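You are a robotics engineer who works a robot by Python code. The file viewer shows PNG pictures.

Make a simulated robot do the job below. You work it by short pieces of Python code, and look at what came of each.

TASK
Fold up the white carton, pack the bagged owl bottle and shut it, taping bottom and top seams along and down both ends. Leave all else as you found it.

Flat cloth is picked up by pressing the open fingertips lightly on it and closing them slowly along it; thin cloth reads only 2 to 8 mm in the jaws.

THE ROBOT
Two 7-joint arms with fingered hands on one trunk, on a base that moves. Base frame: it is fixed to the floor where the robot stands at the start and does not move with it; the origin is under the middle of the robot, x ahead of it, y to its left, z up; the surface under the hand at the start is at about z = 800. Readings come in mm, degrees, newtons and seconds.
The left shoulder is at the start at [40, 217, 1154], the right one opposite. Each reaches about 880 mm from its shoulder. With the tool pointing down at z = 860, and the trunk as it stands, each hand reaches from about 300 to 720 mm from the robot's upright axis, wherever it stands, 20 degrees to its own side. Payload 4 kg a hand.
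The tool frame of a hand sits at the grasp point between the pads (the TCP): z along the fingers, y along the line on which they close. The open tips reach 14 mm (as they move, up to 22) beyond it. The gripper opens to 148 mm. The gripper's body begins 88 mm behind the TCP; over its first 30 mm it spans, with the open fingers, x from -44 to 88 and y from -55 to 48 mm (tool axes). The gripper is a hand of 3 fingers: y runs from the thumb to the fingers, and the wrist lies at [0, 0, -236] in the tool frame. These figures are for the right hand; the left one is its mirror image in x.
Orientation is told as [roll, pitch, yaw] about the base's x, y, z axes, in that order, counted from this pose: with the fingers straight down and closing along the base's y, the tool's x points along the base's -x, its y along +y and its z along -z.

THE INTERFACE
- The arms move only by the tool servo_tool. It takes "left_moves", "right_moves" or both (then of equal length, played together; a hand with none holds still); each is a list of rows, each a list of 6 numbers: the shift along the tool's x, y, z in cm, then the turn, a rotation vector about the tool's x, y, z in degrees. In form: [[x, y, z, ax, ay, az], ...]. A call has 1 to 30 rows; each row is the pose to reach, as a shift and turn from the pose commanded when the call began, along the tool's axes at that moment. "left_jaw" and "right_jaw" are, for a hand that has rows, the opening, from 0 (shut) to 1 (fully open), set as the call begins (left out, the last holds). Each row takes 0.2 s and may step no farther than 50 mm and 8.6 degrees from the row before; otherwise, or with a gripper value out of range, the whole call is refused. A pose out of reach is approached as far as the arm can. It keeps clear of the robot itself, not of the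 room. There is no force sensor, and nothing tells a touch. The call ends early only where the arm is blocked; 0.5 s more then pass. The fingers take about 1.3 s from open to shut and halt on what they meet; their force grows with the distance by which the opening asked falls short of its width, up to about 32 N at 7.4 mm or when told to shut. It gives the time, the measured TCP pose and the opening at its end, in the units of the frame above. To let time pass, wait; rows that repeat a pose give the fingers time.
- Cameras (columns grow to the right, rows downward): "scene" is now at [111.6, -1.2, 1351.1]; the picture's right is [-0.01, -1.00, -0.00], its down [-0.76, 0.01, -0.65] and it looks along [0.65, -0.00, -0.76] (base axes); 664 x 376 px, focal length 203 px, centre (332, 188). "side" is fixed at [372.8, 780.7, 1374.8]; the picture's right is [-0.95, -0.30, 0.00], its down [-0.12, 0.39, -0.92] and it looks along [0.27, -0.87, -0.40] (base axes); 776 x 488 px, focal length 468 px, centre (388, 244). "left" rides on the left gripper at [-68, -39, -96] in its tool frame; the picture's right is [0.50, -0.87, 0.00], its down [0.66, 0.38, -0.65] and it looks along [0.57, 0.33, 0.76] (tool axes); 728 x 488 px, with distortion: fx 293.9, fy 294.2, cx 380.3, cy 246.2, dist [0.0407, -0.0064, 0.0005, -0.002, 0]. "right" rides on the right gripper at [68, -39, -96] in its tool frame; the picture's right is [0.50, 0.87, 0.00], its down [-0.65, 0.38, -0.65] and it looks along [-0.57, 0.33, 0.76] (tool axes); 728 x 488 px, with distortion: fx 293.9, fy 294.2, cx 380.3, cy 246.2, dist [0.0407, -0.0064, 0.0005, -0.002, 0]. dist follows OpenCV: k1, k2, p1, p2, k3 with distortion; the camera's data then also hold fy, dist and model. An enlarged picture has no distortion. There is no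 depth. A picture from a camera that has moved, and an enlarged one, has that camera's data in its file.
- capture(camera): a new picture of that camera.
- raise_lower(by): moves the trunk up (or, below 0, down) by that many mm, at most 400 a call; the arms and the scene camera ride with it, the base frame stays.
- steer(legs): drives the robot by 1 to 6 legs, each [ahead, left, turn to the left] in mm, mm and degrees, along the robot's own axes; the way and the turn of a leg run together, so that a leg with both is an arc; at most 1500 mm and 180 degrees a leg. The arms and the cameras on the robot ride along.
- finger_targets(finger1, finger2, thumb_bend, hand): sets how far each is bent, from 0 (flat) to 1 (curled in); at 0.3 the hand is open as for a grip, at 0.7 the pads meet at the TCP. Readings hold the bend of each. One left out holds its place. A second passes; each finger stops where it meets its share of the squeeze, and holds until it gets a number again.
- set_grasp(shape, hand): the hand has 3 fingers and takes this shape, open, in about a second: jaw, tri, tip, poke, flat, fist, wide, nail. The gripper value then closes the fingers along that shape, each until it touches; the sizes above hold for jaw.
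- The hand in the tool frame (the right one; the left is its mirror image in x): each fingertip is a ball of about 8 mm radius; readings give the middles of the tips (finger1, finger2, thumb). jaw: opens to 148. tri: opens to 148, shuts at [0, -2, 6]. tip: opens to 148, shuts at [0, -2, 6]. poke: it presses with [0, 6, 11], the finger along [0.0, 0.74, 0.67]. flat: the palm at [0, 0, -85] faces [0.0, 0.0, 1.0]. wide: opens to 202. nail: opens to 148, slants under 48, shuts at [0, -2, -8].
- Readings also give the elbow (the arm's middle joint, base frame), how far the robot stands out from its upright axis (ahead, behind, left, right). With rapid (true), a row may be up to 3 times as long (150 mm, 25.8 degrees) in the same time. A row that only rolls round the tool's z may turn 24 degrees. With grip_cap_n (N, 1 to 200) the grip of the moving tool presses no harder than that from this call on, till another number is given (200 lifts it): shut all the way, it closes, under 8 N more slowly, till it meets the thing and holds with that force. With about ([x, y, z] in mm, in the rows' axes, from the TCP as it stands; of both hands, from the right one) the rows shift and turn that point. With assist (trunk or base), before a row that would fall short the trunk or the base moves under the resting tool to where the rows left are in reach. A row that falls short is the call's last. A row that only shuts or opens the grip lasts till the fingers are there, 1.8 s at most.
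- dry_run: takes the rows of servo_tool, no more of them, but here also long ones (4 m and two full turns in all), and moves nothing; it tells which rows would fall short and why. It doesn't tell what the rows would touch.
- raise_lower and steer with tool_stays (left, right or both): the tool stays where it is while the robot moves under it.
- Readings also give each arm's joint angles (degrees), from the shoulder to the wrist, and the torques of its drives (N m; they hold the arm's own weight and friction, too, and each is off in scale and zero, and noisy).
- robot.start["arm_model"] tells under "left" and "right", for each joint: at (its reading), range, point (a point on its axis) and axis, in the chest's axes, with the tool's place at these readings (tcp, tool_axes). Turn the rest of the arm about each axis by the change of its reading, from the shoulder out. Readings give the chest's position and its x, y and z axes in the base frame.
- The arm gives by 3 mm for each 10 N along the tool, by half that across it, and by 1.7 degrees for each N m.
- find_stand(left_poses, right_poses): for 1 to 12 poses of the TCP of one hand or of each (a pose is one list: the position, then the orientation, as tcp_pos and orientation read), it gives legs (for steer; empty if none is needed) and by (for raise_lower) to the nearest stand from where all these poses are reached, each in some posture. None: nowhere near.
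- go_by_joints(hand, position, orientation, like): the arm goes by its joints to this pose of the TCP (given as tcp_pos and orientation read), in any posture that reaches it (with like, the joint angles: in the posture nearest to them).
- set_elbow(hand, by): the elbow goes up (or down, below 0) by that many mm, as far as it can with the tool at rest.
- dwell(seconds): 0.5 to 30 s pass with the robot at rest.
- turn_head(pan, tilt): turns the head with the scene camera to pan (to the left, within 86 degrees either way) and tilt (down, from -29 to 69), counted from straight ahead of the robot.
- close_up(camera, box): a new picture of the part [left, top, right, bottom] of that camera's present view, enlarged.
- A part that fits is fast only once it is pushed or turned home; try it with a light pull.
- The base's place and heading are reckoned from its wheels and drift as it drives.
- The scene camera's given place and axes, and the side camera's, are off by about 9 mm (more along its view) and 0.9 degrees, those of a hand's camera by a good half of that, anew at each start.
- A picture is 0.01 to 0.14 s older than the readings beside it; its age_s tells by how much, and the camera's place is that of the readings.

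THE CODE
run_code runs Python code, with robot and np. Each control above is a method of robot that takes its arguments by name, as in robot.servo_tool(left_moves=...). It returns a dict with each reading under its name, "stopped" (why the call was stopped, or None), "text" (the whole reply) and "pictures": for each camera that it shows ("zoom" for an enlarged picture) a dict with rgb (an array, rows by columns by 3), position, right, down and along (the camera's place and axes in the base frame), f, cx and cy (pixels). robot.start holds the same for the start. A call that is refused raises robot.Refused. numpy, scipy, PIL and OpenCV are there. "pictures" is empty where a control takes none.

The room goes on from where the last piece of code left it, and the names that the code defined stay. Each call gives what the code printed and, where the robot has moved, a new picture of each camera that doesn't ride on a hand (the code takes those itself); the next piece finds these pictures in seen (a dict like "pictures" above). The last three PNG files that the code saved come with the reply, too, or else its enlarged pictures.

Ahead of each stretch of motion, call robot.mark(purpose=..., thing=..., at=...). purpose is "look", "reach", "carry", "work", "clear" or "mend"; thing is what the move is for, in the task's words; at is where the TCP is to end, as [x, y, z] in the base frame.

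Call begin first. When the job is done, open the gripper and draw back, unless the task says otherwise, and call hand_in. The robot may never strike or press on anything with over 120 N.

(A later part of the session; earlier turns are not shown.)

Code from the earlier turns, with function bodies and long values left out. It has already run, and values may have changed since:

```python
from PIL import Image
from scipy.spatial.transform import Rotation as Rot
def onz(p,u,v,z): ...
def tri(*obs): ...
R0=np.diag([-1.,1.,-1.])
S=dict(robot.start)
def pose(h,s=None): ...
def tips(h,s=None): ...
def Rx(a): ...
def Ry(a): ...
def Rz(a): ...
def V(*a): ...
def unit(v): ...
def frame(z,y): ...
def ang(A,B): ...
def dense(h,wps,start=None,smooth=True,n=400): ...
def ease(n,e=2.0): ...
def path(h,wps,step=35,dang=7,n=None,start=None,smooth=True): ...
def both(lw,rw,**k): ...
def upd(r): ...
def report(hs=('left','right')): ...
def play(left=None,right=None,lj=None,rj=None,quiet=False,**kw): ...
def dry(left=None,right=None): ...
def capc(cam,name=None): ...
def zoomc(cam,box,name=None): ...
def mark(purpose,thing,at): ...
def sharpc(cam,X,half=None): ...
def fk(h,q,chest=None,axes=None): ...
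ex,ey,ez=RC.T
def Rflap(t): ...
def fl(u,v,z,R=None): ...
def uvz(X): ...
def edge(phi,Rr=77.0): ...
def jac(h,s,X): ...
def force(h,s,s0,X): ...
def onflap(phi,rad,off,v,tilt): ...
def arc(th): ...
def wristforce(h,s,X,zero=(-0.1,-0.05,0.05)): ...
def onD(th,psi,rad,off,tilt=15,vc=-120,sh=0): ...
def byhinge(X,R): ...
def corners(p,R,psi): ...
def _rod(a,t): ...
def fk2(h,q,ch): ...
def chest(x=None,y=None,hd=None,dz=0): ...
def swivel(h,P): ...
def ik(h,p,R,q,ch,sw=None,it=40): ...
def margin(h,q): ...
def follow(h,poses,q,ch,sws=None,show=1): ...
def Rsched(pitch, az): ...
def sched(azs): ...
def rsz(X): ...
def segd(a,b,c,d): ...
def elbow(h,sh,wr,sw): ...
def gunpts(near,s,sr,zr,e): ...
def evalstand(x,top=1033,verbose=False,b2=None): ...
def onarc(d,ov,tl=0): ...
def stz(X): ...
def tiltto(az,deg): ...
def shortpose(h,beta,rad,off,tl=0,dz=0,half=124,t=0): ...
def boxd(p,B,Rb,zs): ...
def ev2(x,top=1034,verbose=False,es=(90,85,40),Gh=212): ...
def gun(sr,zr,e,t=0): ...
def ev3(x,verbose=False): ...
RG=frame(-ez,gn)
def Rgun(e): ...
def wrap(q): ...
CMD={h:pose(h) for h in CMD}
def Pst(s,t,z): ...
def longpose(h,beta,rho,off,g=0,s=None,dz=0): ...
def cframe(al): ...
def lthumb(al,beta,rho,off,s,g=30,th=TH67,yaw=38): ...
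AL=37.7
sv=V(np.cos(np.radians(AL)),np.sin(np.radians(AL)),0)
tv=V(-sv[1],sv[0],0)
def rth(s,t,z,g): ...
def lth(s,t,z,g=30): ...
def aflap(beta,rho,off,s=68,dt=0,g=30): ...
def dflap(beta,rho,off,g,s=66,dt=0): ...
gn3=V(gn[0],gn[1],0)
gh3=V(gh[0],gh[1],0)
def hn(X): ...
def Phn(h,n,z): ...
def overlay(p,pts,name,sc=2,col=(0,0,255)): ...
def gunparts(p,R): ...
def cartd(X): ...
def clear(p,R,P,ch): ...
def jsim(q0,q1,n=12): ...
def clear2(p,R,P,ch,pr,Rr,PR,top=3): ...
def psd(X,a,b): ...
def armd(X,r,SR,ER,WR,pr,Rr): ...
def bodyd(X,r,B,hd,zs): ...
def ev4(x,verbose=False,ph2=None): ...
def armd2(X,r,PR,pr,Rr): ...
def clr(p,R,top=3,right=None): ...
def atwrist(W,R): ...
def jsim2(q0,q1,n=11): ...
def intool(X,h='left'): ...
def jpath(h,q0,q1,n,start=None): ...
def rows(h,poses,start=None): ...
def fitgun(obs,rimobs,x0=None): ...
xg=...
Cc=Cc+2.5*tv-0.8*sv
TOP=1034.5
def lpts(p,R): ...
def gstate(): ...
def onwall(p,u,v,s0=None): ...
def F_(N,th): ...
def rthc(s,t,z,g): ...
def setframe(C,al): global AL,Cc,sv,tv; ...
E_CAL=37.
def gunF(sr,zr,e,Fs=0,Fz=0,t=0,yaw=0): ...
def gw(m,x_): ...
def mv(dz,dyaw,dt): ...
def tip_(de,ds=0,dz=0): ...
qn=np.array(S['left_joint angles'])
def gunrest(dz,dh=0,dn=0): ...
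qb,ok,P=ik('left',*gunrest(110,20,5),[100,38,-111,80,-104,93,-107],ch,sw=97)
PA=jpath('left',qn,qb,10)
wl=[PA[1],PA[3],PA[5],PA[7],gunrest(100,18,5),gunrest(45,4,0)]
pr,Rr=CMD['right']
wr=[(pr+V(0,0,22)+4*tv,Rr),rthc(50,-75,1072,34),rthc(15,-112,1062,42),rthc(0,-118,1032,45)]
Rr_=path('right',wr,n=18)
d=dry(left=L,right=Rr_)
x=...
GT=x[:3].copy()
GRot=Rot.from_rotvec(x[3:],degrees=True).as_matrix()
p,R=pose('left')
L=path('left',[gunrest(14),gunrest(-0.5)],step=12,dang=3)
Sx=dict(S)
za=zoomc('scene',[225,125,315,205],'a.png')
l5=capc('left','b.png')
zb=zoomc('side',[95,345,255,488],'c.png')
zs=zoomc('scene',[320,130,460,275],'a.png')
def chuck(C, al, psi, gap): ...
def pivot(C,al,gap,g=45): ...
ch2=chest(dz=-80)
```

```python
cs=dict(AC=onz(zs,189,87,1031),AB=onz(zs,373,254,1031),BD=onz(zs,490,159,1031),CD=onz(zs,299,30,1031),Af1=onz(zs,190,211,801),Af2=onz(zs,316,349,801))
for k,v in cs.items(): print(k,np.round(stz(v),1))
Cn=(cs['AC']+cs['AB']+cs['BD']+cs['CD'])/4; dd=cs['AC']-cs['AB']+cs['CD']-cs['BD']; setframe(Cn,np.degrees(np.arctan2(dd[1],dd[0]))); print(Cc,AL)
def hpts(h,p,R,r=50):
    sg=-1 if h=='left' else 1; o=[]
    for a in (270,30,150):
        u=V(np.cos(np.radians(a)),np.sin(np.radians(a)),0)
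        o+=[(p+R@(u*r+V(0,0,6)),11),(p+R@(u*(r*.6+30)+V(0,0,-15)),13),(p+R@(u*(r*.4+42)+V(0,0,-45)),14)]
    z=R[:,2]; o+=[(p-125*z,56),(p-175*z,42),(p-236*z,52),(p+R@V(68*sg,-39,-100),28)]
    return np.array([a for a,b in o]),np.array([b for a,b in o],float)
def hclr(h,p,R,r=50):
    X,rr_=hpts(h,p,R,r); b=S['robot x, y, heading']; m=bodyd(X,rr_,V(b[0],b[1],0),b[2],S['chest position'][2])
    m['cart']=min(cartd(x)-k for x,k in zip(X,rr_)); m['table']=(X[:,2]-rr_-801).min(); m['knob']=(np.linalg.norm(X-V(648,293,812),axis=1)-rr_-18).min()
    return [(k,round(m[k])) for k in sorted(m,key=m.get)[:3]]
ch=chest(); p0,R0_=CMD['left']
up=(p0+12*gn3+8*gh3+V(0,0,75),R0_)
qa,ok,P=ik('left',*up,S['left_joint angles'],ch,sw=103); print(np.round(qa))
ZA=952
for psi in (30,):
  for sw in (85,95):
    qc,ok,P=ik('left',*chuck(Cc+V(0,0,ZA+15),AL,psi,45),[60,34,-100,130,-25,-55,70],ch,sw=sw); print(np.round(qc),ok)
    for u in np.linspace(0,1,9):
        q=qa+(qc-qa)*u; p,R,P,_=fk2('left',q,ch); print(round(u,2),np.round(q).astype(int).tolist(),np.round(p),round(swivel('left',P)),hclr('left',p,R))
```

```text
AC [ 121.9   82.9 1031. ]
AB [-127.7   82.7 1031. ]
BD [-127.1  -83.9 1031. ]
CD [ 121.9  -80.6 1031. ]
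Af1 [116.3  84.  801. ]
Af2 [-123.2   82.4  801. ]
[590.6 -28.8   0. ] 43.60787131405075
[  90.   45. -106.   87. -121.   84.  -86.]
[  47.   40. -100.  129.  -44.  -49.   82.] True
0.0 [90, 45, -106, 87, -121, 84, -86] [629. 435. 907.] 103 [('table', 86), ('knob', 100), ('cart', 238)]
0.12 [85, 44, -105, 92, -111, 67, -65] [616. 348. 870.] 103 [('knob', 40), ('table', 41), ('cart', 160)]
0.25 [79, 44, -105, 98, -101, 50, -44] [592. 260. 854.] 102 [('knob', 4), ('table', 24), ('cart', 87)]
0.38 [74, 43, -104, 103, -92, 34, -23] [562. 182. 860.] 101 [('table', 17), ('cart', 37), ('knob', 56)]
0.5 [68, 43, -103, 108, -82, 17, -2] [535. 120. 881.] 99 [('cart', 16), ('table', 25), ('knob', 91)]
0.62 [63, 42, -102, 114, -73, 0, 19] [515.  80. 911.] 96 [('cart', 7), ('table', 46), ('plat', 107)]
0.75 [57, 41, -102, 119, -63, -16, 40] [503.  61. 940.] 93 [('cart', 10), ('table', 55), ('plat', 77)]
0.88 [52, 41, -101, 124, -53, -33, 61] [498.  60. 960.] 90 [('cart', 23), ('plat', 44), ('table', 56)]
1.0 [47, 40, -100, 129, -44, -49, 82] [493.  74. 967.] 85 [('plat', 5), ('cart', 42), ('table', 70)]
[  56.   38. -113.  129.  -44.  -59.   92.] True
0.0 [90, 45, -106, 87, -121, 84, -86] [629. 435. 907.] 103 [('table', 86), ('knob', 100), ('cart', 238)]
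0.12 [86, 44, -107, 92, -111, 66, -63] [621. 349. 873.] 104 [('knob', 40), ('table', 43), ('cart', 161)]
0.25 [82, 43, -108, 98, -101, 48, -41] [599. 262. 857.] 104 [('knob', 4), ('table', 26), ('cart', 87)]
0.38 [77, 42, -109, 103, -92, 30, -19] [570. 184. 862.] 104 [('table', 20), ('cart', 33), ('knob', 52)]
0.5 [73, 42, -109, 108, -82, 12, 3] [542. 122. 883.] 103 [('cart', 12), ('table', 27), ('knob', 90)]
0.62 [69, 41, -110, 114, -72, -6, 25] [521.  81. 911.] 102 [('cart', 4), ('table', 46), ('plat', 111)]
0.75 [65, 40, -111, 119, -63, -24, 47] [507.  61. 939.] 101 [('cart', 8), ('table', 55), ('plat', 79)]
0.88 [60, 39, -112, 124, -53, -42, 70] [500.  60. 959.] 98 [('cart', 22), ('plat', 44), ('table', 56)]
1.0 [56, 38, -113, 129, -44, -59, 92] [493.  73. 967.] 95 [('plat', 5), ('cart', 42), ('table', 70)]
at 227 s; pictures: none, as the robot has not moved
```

```python
PSI0=30
def chk(gap,psi=PSI0,C=None,al=None,ds=0,dz=0):
    return chuck((Cc if C is None else V(C[0],C[1],0))+ds*sv+V(0,0,ZA+dz),AL if al is None else al,psi,gap)
def pvt(gap,C=None,al=None,dz=0):
    return pivot((Cc if C is None else V(C[0],C[1],0))+V(0,0,ZA+dz),AL if al is None else al,gap)
qc,ok,P=ik('left',*chk(30,ds=15,dz=8),[60,34,-100,130,-25,-55,70],ch,sw=92)
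mid=[]
for u in (.15,.3,.45,.6,.75,.88):
    p,R,P,_=fk2('left',qa+(qc-qa)*u,ch); bump=np.sin(np.pi*u)
    mid.append((p+V(0,0,75*bump)+28*bump*tv,R))
rel=(p0+11*gn3+6*gh3+V(0,0,3),R0_)
wl=[up]+mid+[chk(30,ds=15,dz=8),chk(8)]
Lrel=path('left',[rel],n=3)
L=path('left',wl,step=38,dang=8,start=rel); print(len(L))
o=follow('left',L,qa,ch,sws=list(np.linspace(103,92,len(L))),show=0)
for (p,R),(q,ok,P) in list(zip(L,o))[::3]: print(np.round(p),np.round(q).astype(int).tolist(),hclr('left',p,R))
CF=V(604,-10,0); ALF=38.5
fl=[chk(-7),chk(-7,dz=62),chk(-7,psi=PSI0+60,dz=66),chk(-7,psi=PSI0+120,dz=66,C=(Cc+CF)/2,al=(AL+ALF)/2),chk(-7,psi=PSI0+180,dz=40,C=CF,al=ALF),chk(-7,psi=PSI0+180,dz=-68,C=CF,al=ALF)]
fr=[pvt(-7),pvt(-7,dz=62),pvt(-7,dz=66),pvt(-7,dz=66,C=(Cc+CF)/2,al=(AL+ALF)/2),pvt(-7,dz=40,C=CF,al=ALF),pvt(-7,dz=-68,C=CF,al=ALF)]
Lc=[L[i] for i in np.linspace(0,len(L)-1,24).round().astype(int)]
d=dry(left=Lc+fl,right=path('right',[pvt(14,dz=15),pvt(8)],n=24)+fr)
```

```text
32
[631. 435. 848.] [82, 43, -104, 83, -123, 78, -84] [('table', 26), ('knob', 67), ('cart', 238)]
[624. 409. 906.] [89, 47, -105, 89, -115, 78, -78] [('table', 80), ('knob', 86), ('cart', 217)]
[601. 312. 905.] [86, 47, -104, 99, -105, 63, -52] [('knob', 68), ('table', 74), ('cart', 131)]
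[573. 239. 921.] [84, 49, -103, 107, -97, 48, -28] [('knob', 70), ('cart', 76), ('table', 85)]
[548. 180. 941.] [80, 49, -102, 114, -92, 33, -4] [('cart', 46), ('table', 92), ('knob', 114)]
[529. 135. 961.] [76, 49, -101, 119, -94, 20, 24] [('cart', 32), ('table', 103), ('plat', 124)]
[518. 103. 976.] [71, 48, -101, 123, -130, 7, 83] [('cart', 24), ('table', 112), ('plat', 114)]
[511.  82. 985.] [66, 46, -101, 125, -220, 13, 186] [('cart', 20), ('plat', 91), ('table', 108)]
[511.  72. 983.] [61, 43, -103, 126, -241, 27, 216] [('cart', 19), ('plat', 74), ('table', 86)]
[512.  71. 975.] [57, 41, -106, 126, -249, 42, 232] [('cart', 24), ('plat', 43), ('table', 72)]
[517.  56. 955.] [56, 34, -110, 124, -254, 57, 243] [('cart', 13), ('plat', 14), ('table', 58)]
every row is in reach
left fingertips at the last pose, as now bent (base frame): [[593.0, 89.0, 874.0], [530.0, 40.0, 830.0], [550.0, 60.0, 881.0]]
right fingertips at the last pose, as now bent (base frame): [[647.0, -70.0, 893.0], [655.0, -65.0, 893.0], [655.0, -74.0, 891.0]]
at 227 s; pictures: scene, side
```

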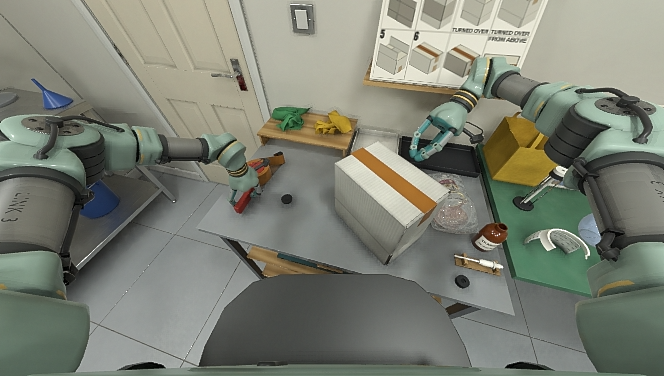

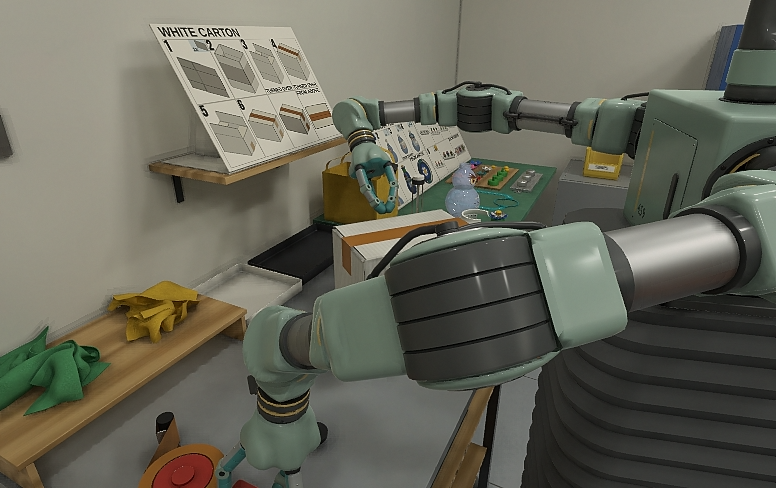

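```python
mark('clear','tape gun',up[0])
play(left=Lrel,lj=0.568,quiet=True)
mark('reach','white carton, to turn it over',chk(0)[0])
play(left=L,right=path('right',[pvt(22,dz=30),pvt(8)],n=len(L)))
print([np.round(stz(x),1) for x in tips('left')],[np.round(stz(x),1) for x in tips('right')])
ll=capc('left','a.png'); rr=capc('right','b.png')
```

```text
left tcp [519.7  46.3 952.3] err [ 0.8 -0.2  0.3] rot err [ 0.4  0.1 -0.3] gap 84.7 J [0, 16, -35, 123, -145, 30, 116] elbow [130. 362. 874.]
right tcp [ 659.  -100.2  959.6] err [-0.7  1.1  1.2] rot err [ 0.3  0.1 -0.2] gap 0.0 J [83, 34, -98, 47, -85, 119, 24] elbow [ 503. -289. 1186.]
[array([-50.4,  97.6, 951.9]), array([ 26. ,  96.7, 996.6]), array([ 25.1,  97.8, 908.6])] [array([ -3.5, -88.2, 960.7]), array([  6.4, -90.7, 960.9]), array([ -0.8, -96.4, 958.1])]
at 238 s; pictures: scene, side, a.png, b.png
```

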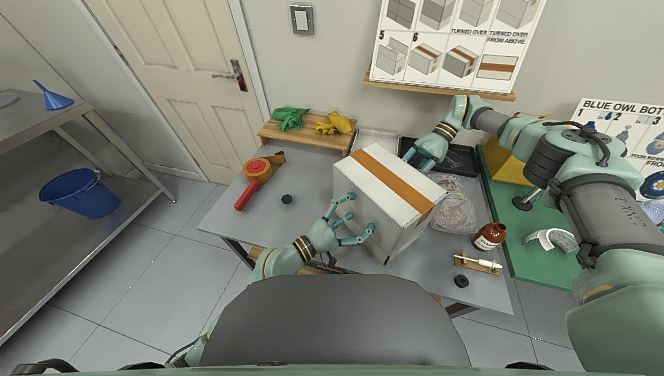

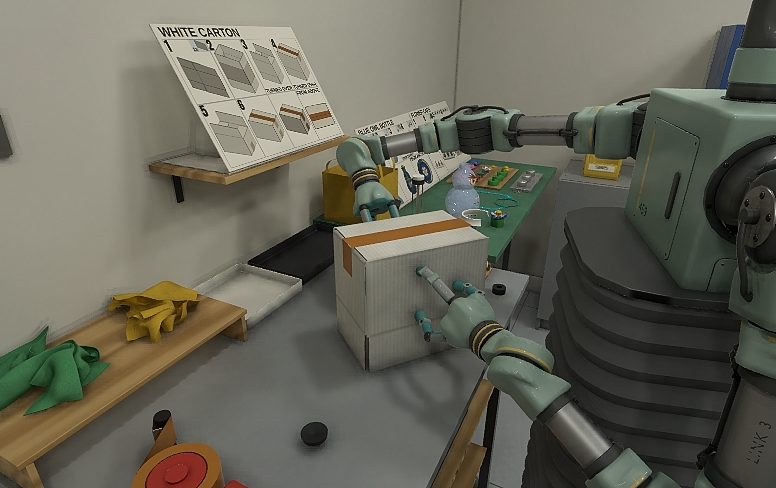

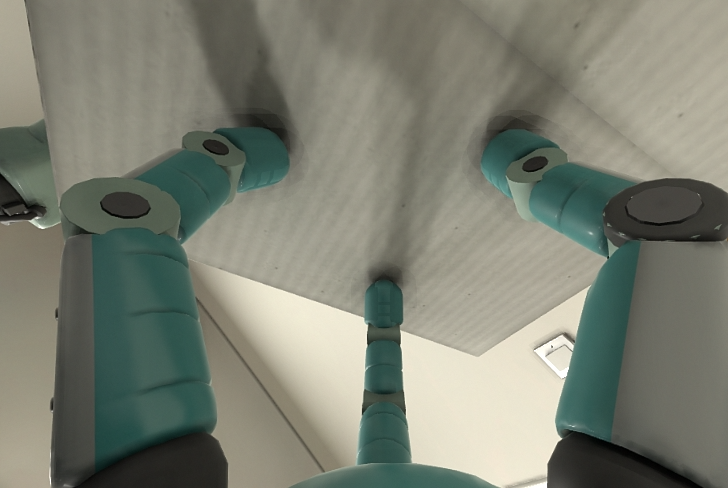

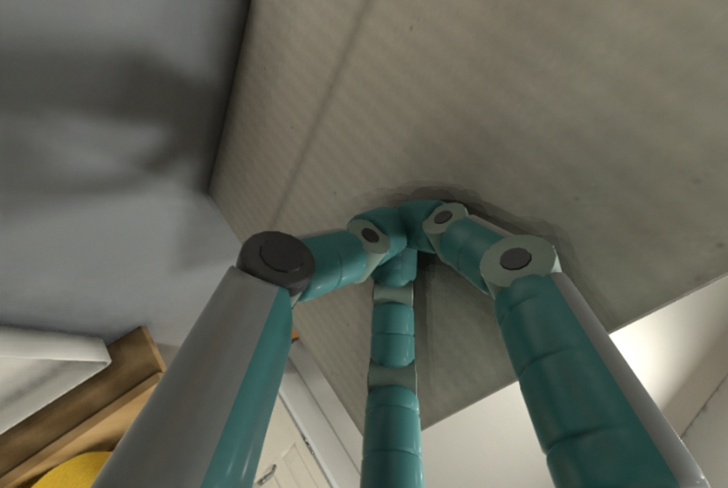

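```python
print([np.round(intool(x,'right'),1) for x in tips('right')])
def pivot(C,al,gap,g=45):
    a=np.radians(al); t_=V(-np.sin(a),np.cos(a),0)
    R=tiltto(al-90,g)@Rz(al)@R0; return (C-(80+gap+10)*t_-R@V(0,7,5),R)
CMD['right']=(CMD['right'][0]+V(-.5,.8,1),CMD['right'][1]); CMD['left']=(CMD['left'][0]+V(.6,0,0),CMD['left'][1])
sq_l=[chk(4),chk(1),chk(-3),chk(-6),chk(-6)]; sq_r=[pvt(0,dz=2),pvt(0),pvt(-3),pvt(-7),pvt(-7)]
def flipposes(n=26):
    Lq=[];Rq=[]
    for u in np.linspace(0,1,n+1)[1:]:
        sm=lambda a,b:(lambda x:x*x*(3-2*x))(np.clip((u-a)/(b-a),0,1))
        w_=np.clip((u-.1)/.72,0,1); w_=.75*w_+.25*w_*w_*(3-2*w_)
        dz=64*sm(0,.22)-(64+45)*sm(.62,1); k=sm(.3,.85); C=Cc+(CF-Cc)*k; al=AL+(ALF-AL)*k
        Lq.append(chk(-6,psi=PSI0+180*w_,dz=dz,C=C,al=al)); Rq.append(pvt(-7,dz=dz,C=C,al=al))
        ps=np.radians(180*w_); low=min(ZA+dz+z*np.cos(ps)+s*np.sin(ps) for s in(-126,126) for z in(-151,83))
        LOW.append(round(low-801))
    return Lq,Rq
LOW=[]; Lf,Rf=flipposes(36); print(LOW)
print(max(np.degrees(Rot.from_matrix(a[1].T@b[1]).magnitude()) for a,b in zip(Lf,Lf[1:])))
d=dry(left=sq_l[-1:]+Lf[::2]+[chk(-6,psi=PSI0+180,dz=-70,C=CF,al=ALF)],right=sq_r[-1:]+Rf[::2]+[pvt(-7,dz=-70,C=CF,al=ALF)])
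if 'every row is in reach' in d['text']:
    Sq=dict(S); mark('work','white carton, squeezed between the hands',sq_l[-1][0])
    play(left=sq_l,right=sq_r)
    print(force('left',S,Sq,pose('left')[0]),force('right',S,Sq,pose('right')[0]))
    print([np.round(stz(x),1) for x in tips('left')],[np.round(stz(x),1) for x in tips('right')])
    ll=capc('left','a.png'); rr=capc('right','b.png')
```

```text
[array([3.8, 8.3, 6.8]), array([-6.1,  6.7,  5. ]), array([1.1, 0.7, 2.8])]
[3, 10, 21, 28, 29, 29, 28, 24, 20, 18, 20, 25, 33, 45, 60, 78, 84, 75, 69, 65, 64, 66, 69, 71, 73, 74, 74, 74, 73, 68, 56, 46, 36, 29, 25, 23]
7.81757134366652
every row is in reach
left fingertips at the last pose, as now bent (base frame): [[590.0, 87.0, 882.0], [530.0, 40.0, 838.0], [531.0, 40.0, 925.0]]
right fingertips at the last pose, as now bent (base frame): [[651.0, -76.0, 882.0], [660.0, -71.0, 882.0], [659.0, -79.0, 880.0]]
left tcp [521.8  42.5 952.2] err [-6.7  6.1  0.2] rot err [-0.2  0.1 -0.5] gap 84.3 J [1, 15, -36, 122, -145, 29, 116] elbow [134. 360. 873.]
right tcp [ 658.7 -101.8  954.4] err [ 5.  -6.8  3.8] rot err [-0.  -0.3 -0.7] gap 0.0 J [83, 34, -98, 48, -85, 118, 25] elbow [ 502. -292. 1185.]
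(array([-17.8,  17.4,   1.2]), [-0.87, -0.97, 0.64, -0.01, 0.04, 0.03, -0.07]) (array([ 16.1, -13.3,   5.4]), [0.32, 0.03, 0.23, 0.5, -0.09, -0.02, -0.02])
[array([-50.7,  94.6, 952.5]), array([ 24.9,  94.1, 996.3]), array([ 23.7,  93.2, 908.3])] [array([ -4.1, -92.2, 954.1]), array([  6.3, -92. , 953.5]), array([ -0.4, -98.3, 951.6])]
at 239 s; pictures: scene, side, a.png, b.png
```

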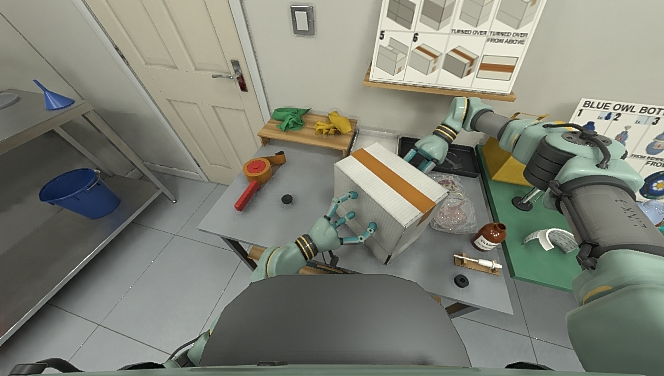

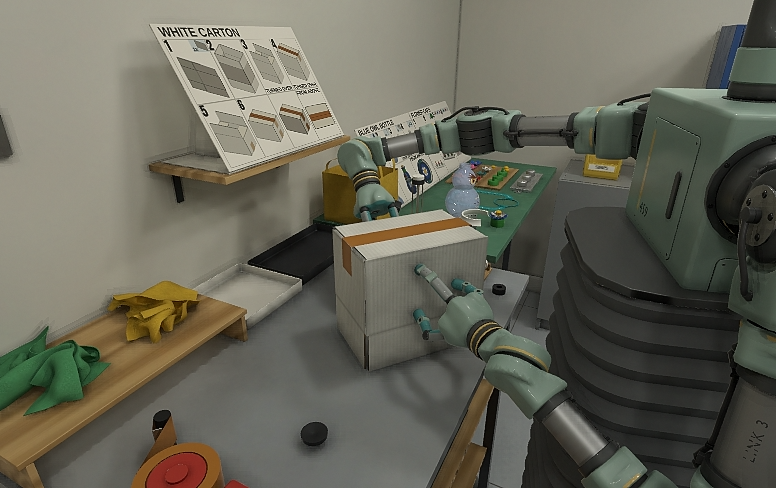

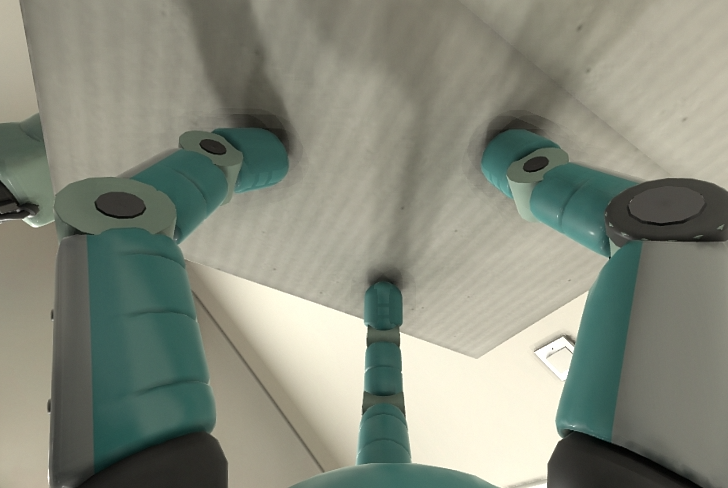

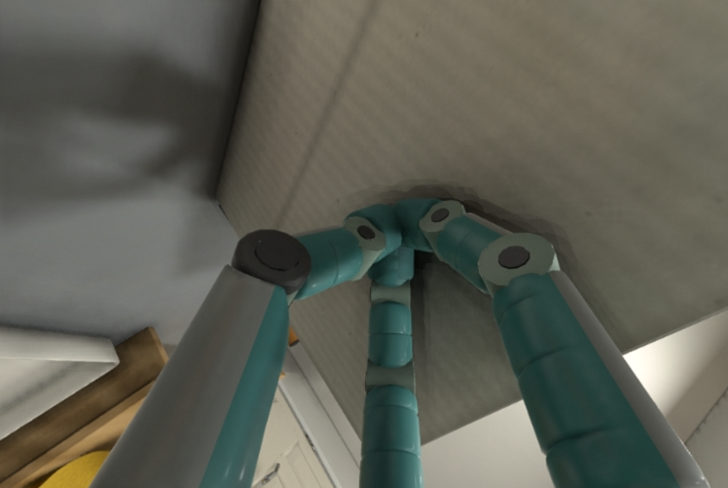

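```python
def flipposes(n=26,gl=-3,gr=-4):
    Lq=[];Rq=[]
    for u in np.linspace(0,1,n+1)[1:]:
        sm=lambda a,b:(lambda x:x*x*(3-2*x))(np.clip((u-a)/(b-a),0,1))
        w_=np.clip((u-.1)/.78,0,1); w_=.75*w_+.25*w_*w_*(3-2*w_)
        dz=64*sm(0,.22)-(64+48)*sm(.62,1); k=sm(.3,.85); C=Cc+(CF-Cc)*k; al=AL+(ALF-AL)*k
        Lq.append(chk(gl,psi=PSI0+180*w_,dz=dz,C=C,al=al)); Rq.append(pvt(gr,dz=dz,C=C,al=al))
        ps=np.radians(180*w_); LOW.append(round(min(ZA+dz+z*np.cos(ps)+s*np.sin(ps) for s in(-126,126) for z in(-151,83))-801))
    return Lq,Rq
LOW=[]; Lf,Rf=flipposes(30); print(LOW,max(np.degrees(Rot.from_matrix(a[1].T@b[1]).magnitude()) for a,b in zip(Lf,Lf[1:])))
mark('carry','white carton, turned over',chk(-3,psi=PSI0+180,dz=-69,C=CF,al=ALF)[0])
play(left=Lf,right=Rf)
zs=zoomc('scene',[320,130,470,280],'a.png'); zb=zoomc('side',[315,200,505,390],'b.png'); rr=capc('right','c.png')
```

```text
[4, 14, 28, 30, 31, 29, 24, 19, 18, 21, 28, 40, 55, 74, 85, 75, 68, 65, 64, 62, 60, 57, 53, 50, 48, 47, 39, 29, 22, 20] 8.661042371234577
Traceback (most recent call last):
  File "code164", line 12, in <module>
    play(left=Lf,right=Rf)
    ~~~~^^^^^^^^^^^^^^^^^^
  File "code11", line 58, in play
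    r=robot.servo_tool(**a,**kw); upd(r)
Refused: row 15 steps farther than a row can; nothing moved
at 239 s; pictures: scene, side
```

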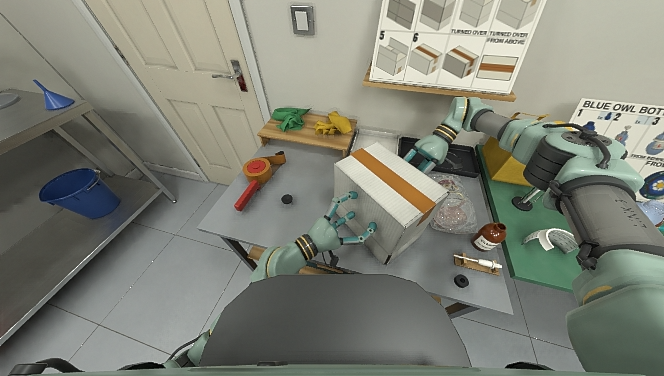

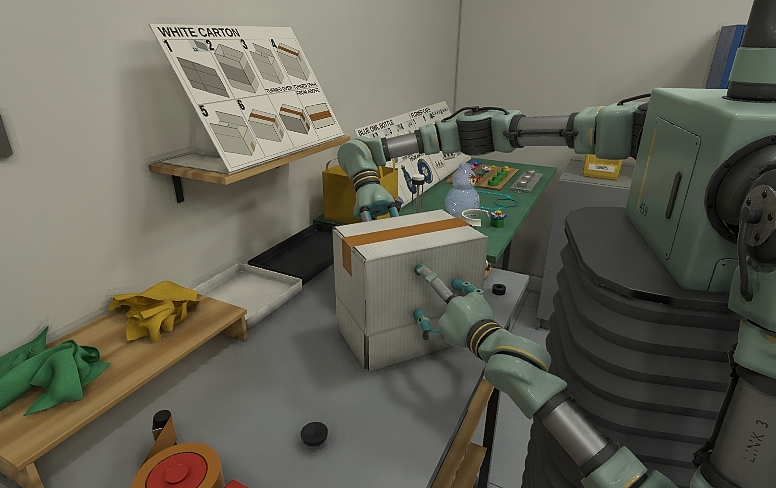

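```python
LOW=[]; Lf,Rf=flipposes(36)
play(left=Lf[:18],right=Rf[:18])
zb=zoomc('side',[290,150,530,390],'b.png')
```

```text
left tcp [ 529.5   49.7 1014.2] err [-2.8  3.8 -1.8] rot err [-0.   0.7 -0.7] gap 84.3 J [8, 17, -35, 131, -155, 42, 36] elbow [182. 376. 882.]
right tcp [ 660.3  -99.6 1015.4] err [ 2.4 -6.3  0.8] rot err [ 0.1 -0.3 -0.5] gap 0.0 J [88, 36, -97, 53, -85, 120, 30] elbow [ 503. -303. 1220.]
at 244 s; pictures: scene, side, b.png
```

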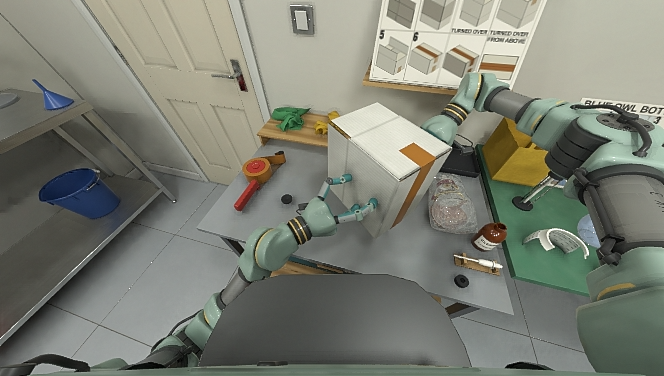

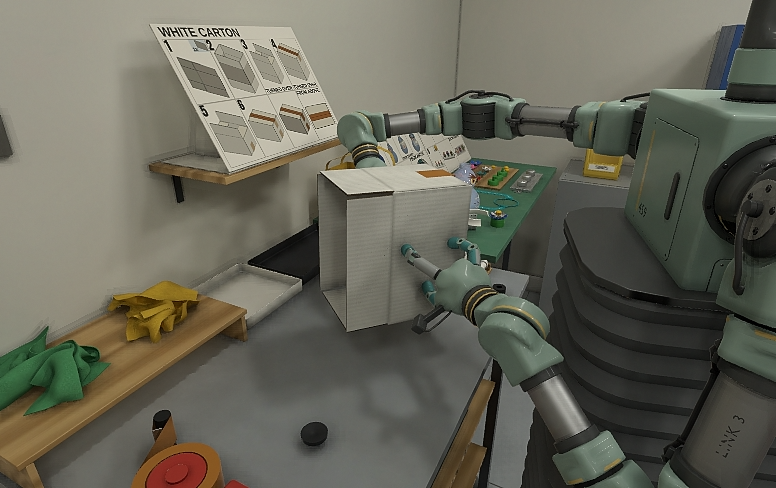

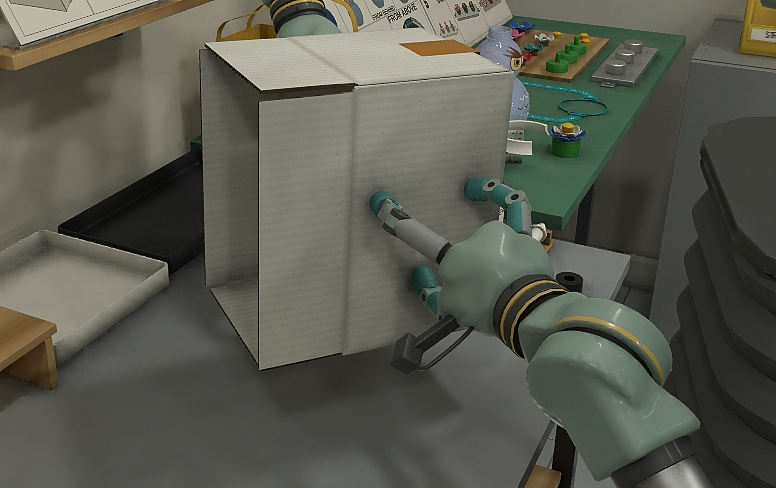

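```python
play(left=Lf[18:],right=Rf[18:])
zs=zoomc('scene',[310,130,470,290],'a.png'); zb=zoomc('side',[300,200,500,400],'b.png'); rr=capc('right','c.png')
```

```text
left tcp [542.1  67.2 901.8] err [-4.   4.4 -2.2] rot err [ 0.1  0.5 -0.7] gap 84.3 J [18, 32, -58, 109, -142, 2, -37] elbow [210. 465. 926.]
right tcp [665.9 -89.  903.5] err [ 3.1 -5.1  0.9] rot err [ 0.1 -0.3 -0.6] gap 0.0 J [77, 32, -95, 44, -83, 111, 29] elbow [ 500. -282. 1152.]
at 248 s; pictures: scene, side, a.png, b.png, c.png
```

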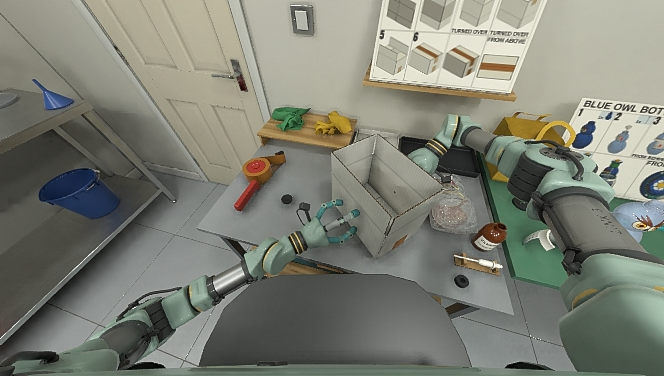

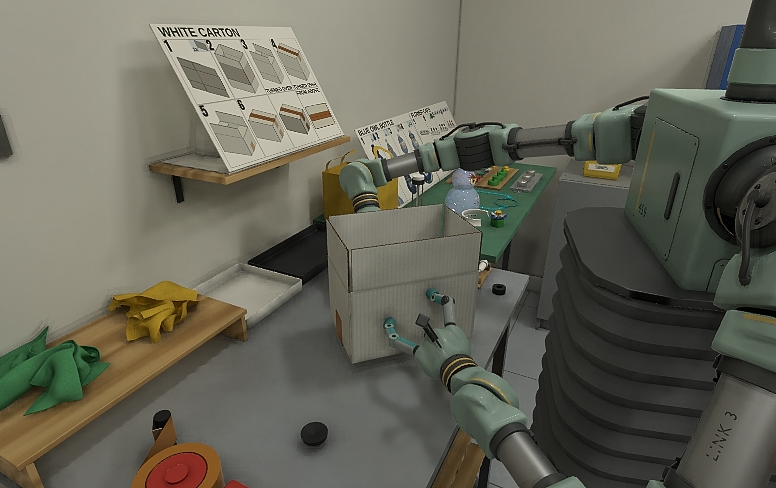

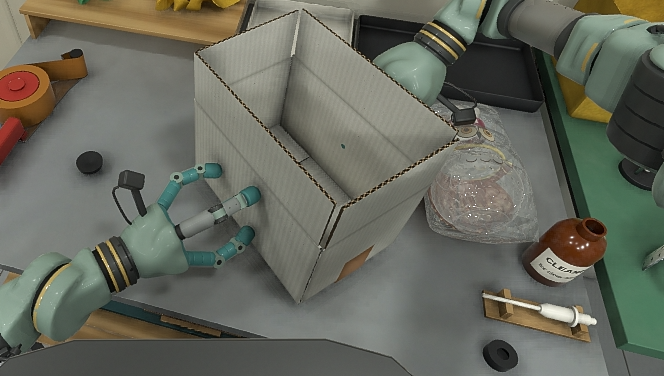

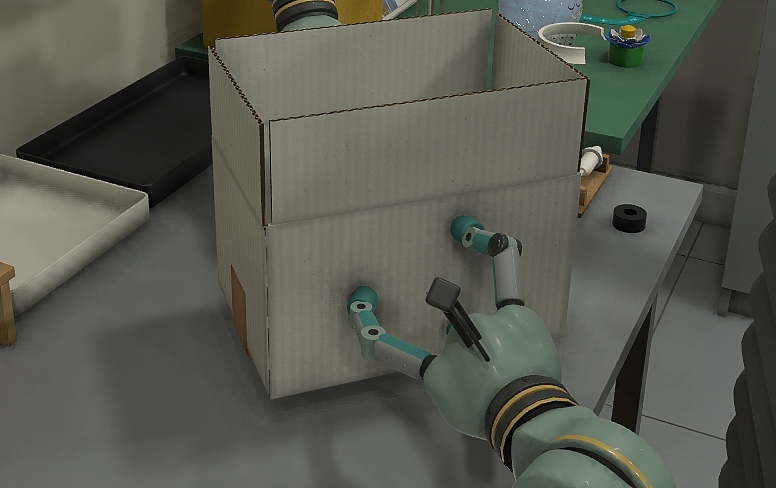

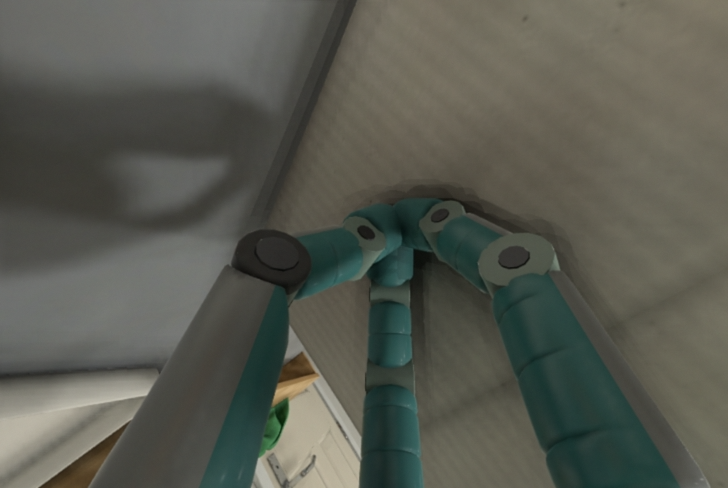

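```python
Cc_prev,AL_prev=Cc.copy(),AL
for nm,o in [('AB bottom',[(zs,298,302),(zb,567,337)]),('AC top',[(zs,195,52),(zb,270,121)]),('AB top',[(zs,335,205),(zb,585,80)]),('DC top',[(zs,302,10),(zb,217,40)]),('DB top',[(zs,455,133),(zb,490,10)]),('AB hinge',[(zs,322,248),(zb,579,174)]),('AC hinge',[(zs,196,99),(zb,267,226)])]:
    X,e=tri(*o); print(nm,np.round(X,1),e)
GT_keep,GRot_keep=GT.copy(),GRot.copy()
def evalstand(C,al,B=None,hd=None,zs_=1148,verbose=True):
    global GT,GRot,TOP,E_CAL
    keep=(Cc.copy(),AL,TOP); setframe(C,al); TOP=954.; GT=xg[:3].copy(); GRot=Rot.from_rotvec(xg[3:],degrees=True).as_matrix(); E_CAL=87.6
    b=S['robot x, y, heading']; B=V(b[0],b[1],0) if B is None else B; hd=b[2] if hd is None else hd
    SL=B+Rz(hd)@V(40,217,0)+zs_*ez; SR=B+Rz(hd)@V(40,-217,0)+zs_*ez; m={}
    pr,Rr=rth(66,-35,TOP+10,0); WR=pr-236*Rr[:,2]; ER=elbow('right',SR,WR,100); PR=[0,SR,0,ER,0,WR]; D=[]
    for i,g in enumerate([gunF(-30,-30,88),gunF(-12,-62,88,-5.6),gunF(-12,-5,88,-5.6),gunF(35,12,86,-1,9),gunF(241,10,45,-1,8),gunF(280,-22,38),gunF(262,-63,39,6)]):
        p,R=g; X,r=lpts(p,R); D.append(round(np.linalg.norm(p-236*R[:,2]-SL)))
        mm=bodyd(X,r,B,hd,zs_)
        if i<4: mm.update(armd2(X,r,PR,pr,Rr))
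        for k,v in mm.items(): m[k]=min(m.get(k,1e9),round(v))
    setframe(keep[0],keep[1]); TOP=keep[2]; print(C[:2],al,D,m)
for C,al in [(CF,ALF),(V(612,-14,0),38.5),(V(604,-10,0),42),(V(610,-18,0),41),(V(600,-20,0),38)]: evalstand(C,al)
```

```text
AB bottom [451.3 -23.9 821.2] [2.5, 2.5]
AC top [ 645.4  127.3 1053.8] [0.5, 0.5]
AB top [ 453.8  -21.7 1050.1] [0.0, 0.0]
DC top [ 741.9    0.4 1054.7] [0.1, 0.1]
DB top [ 552.1 -147.2 1052.2] [0.4, 0.4]
AB hinge [452.3 -25.5 970.2] [0.4, 0.4]
AC hinge [650.  127.1 971.2] [0.2, 0.2]
[604. -10.] 38.5 [299, 302, 306, 325, 571, 625, 607] {'chest': 68, 'plat': 39, 'up': 11, 'elb': 17, 'fore': -1, 'hand': 35, 'cam': 50}
[612. -14.] 38.5 [308, 311, 315, 334, 579, 632, 615] {'chest': 75, 'plat': 41, 'up': 8, 'elb': 9, 'fore': -6, 'hand': 35, 'cam': 50}
[604. -10.] 42 [306, 307, 311, 324, 550, 602, 585] {'chest': 60, 'plat': 39, 'up': 3, 'elb': 5, 'fore': -8, 'hand': 35, 'cam': 50}
[610. -18.] 41 [314, 315, 319, 333, 561, 613, 596] {'chest': 67, 'plat': 41, 'up': 2, 'elb': 2, 'fore': -10, 'hand': 35, 'cam': 50}
[600. -20.] 38 [302, 305, 309, 327, 569, 622, 605] {'chest': 63, 'plat': 39, 'up': 10, 'elb': 20, 'fore': 2, 'hand': 35, 'cam': 50}
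at 248 s; pictures: none, as the robot has not moved
```

```python
def pvt2(gap,dz,g): return pivot(CF+V(0,0,ZA+dz),ALF,gap,g)
cl=lambda gap,dz: chk(gap,psi=PSI0+180,dz=dz,C=CF,al=ALF)
Ld=[cl(-3,-53),cl(-3,-60),cl(-3,-66),cl(-3,-68),cl(0,-68),cl(6,-68),cl(14,-66),cl(26,-60)]
Rd=[pvt2(-4,-53,44),pvt2(-4,-60,42.5),pvt2(-4,-66,41),pvt2(-4,-69,40),pvt2(0,-69,40),pvt2(7,-68,40),pvt2(13,-60,40),pvt2(20,-45,40)]
play(left=Ld[:4],right=Rd[:4],quiet=True)
mark('clear','white carton',Ld[-1][0])
play(left=Ld[4:],right=Rd[4:])
zs=zoomc('scene',[310,130,470,290],'a.png'); zb=zoomc('side',[300,200,500,400],'b.png'); zc=zoomc('scene',[420,165,490,245],'c.png')
```

```text
left tcp [529.2  85.6 892.5] err [1.1 0.1 0.5] rot err [-0.1  0.2 -0.4] gap 84.5 J [17, 35, -60, 110, -140, -3, -37] elbow [197. 478. 935.]
right tcp [ 676.7 -102.7  906.6] err [-1.1  0.1  0.3] rot err [0.3 0.1 0. ] gap 0.0 J [79, 32, -96, 44, -86, 110, 30] elbow [ 501. -280. 1164.]
at 251 s; pictures: scene, side, a.png, b.png, c.png
```

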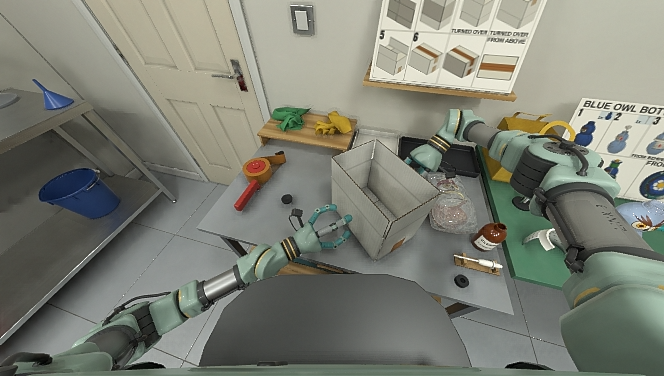

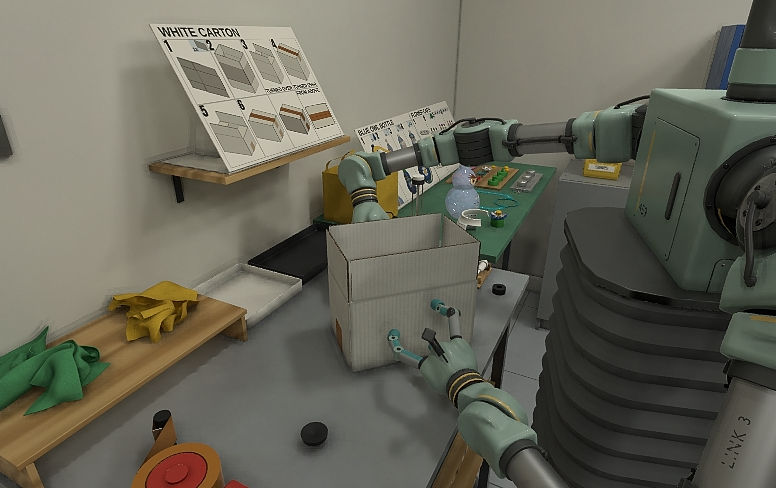

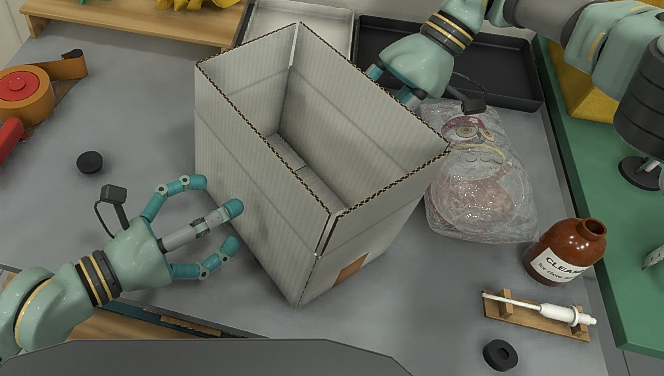

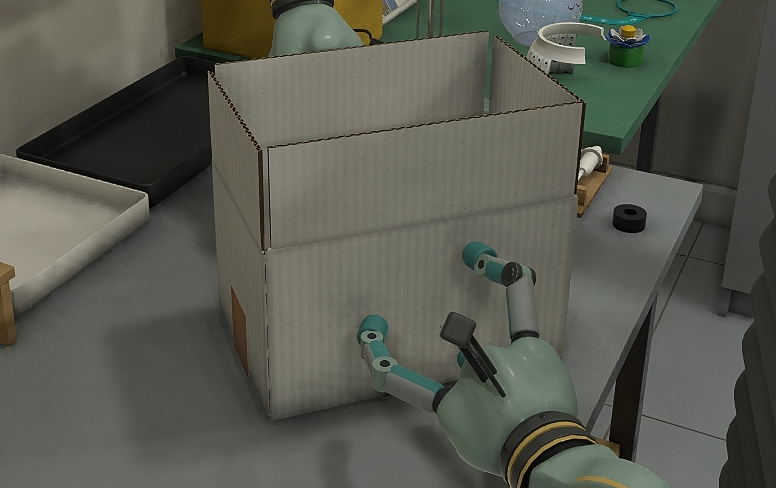

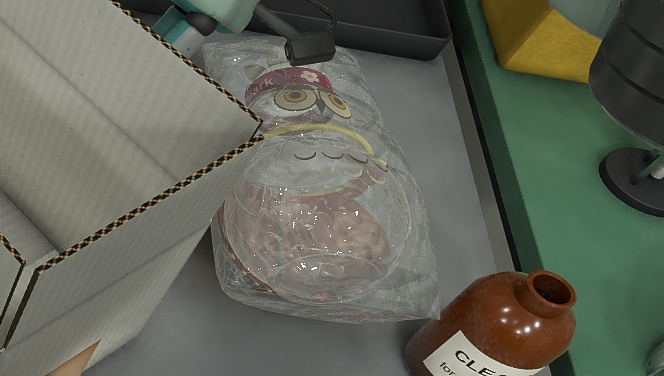

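```python
cs={}
for nm,o in [('AC top',[(zs,195,63),(zb,268,147)]),('AB top',[(zs,330,213),(zb,582,103)]),('DC top',[(zs,300,22),(zb,215,65)]),('DB top',[(zs,449,143),(zb,488,31)]),('AB hinge',[(zs,318,255),(zb,576,196)]),('AC hinge',[(zs,196,108),(zb,266,250)]),('AB bottom',[(zs,296,307),(zb,562,358)])]:
    X,e=tri(*o); cs[nm]=X; print(nm,np.round(X,1),e)
print(onz(zs,291,68,951),onz(zs,425,190,951))
Cn=(cs['AC top']+cs['AB top']+cs['DC top']+cs['DB top'])/4; dd=cs['AC top']-cs['AB top']+cs['DC top']-cs['DB top']
setframe(Cn,np.degrees(np.arctan2(dd[1],dd[0]))); print(Cc,AL)
for k,v in cs.items(): print(k,np.round(stz(v),1))
RIM=951.5; TOP=954.5
for h in ('left','right'): CMD[h]=pose(h)
Rb=Rz(-12)@R0
pr,Rr=CMD['right']
w=[(pr+V(6,-10,45),tiltto(AL-90,30)@Rz(30)@R0),(V(690,-190,1005),tiltto(AL-90,12)@Rz(8)@R0),(V(682,-262,1005),Rb)]
Rr_=path('right',w,step=32); print(len(Rr_))
d=dry(right=Rr_)
if 'every row is in reach' in d['text']:
    mark('reach','bagged owl bottle',V(682,-262,865))
    play(right=Rr_[:5],quiet=True); play(right=Rr_[5:],rj=1.0)
    rr=capc('right','a.png'); zc=zoomc('scene',[420,165,490,245],'b.png')
```

```text
AC top [ 647.3  127.9 1034.5] [0.7, 0.7]
AB top [ 454.9  -20.8 1032.2] [0.8, 0.8]
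DC top [ 745.4   -0.5 1032.9] [0.5, 0.5]
DB top [ 553.7 -149.  1032.8] [0.4, 0.4]
AB hinge [453.2 -24.9 951.2] [0.6, 0.6]
AC hinge [651.3 127.6 951.9] [0.5, 0.5]
AB bottom [453.5 -24.9 798.7] [2.1, 2.1]
[747.7  -0.7 951. ] [ 550.9 -153.1  951. ]
[600.3 -10.6   0. ] 37.7374111168357
AC top [ 121.9   80.8 1034.5]
AB top [-121.3   80.9 1032.2]
DC top [ 120.9  -80.8 1032.9]
DB top [-121.6  -80.9 1032.8]
AB hinge [-125.1   78.7  951.2]
AC hinge [124.9  78.1 951.9]
AB bottom [-124.9   78.6  798.7]
12
every row is in reach
right fingertips at the last pose, as now bent (base frame): [[680.0, -255.0, 998.0], [689.0, -258.0, 999.0], [682.0, -262.0, 1002.0]]
right tcp [ 680.9 -263.3 1005.7] err [-1.1 -1.3  0.7] rot err [ 0.2  0.1 -0.1] gap 147.3 J [101, 54, -105, 84, -114, 101, 106] elbow [ 435. -400. 1268.]
at 255 s; pictures: scene, side, a.png, b.png
```

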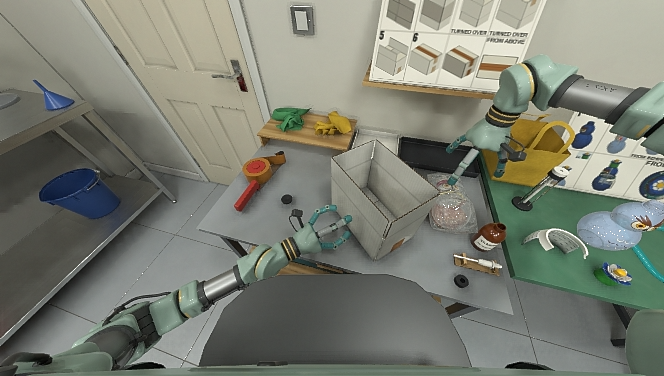

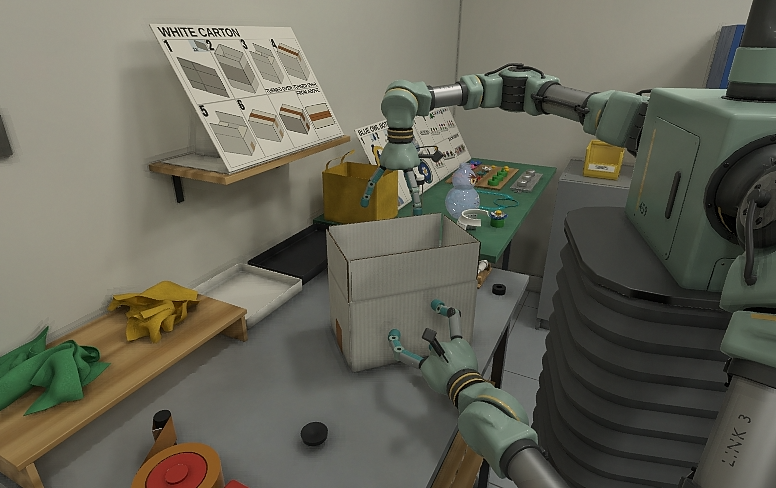

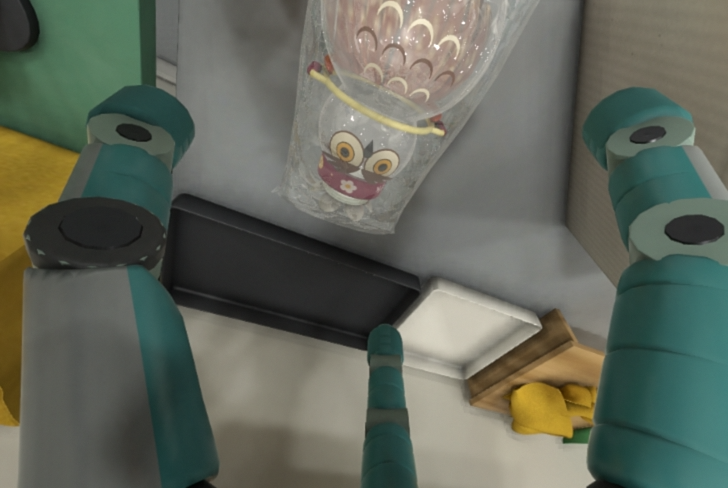

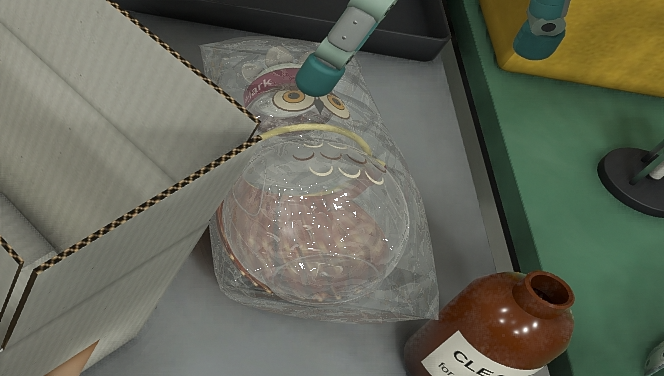

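```python
zr=zoomc('right',[240,0,580,250],'a.png'); zc=zoomc('scene',[425,168,483,238],'b.png')
Image.fromarray(zr['rgb']).resize((1456,976),Image.LANCZOS).save('a.png')
Image.fromarray(zc['rgb']).resize((1328,752),Image.LANCZOS).save('b.png')
print(zr['rgb'].shape,zr['position'])
```

```text
(485, 728, 3) [ 612.8 -289.7 1095.6]
at 255 s; pictures: a.png, b.png
```

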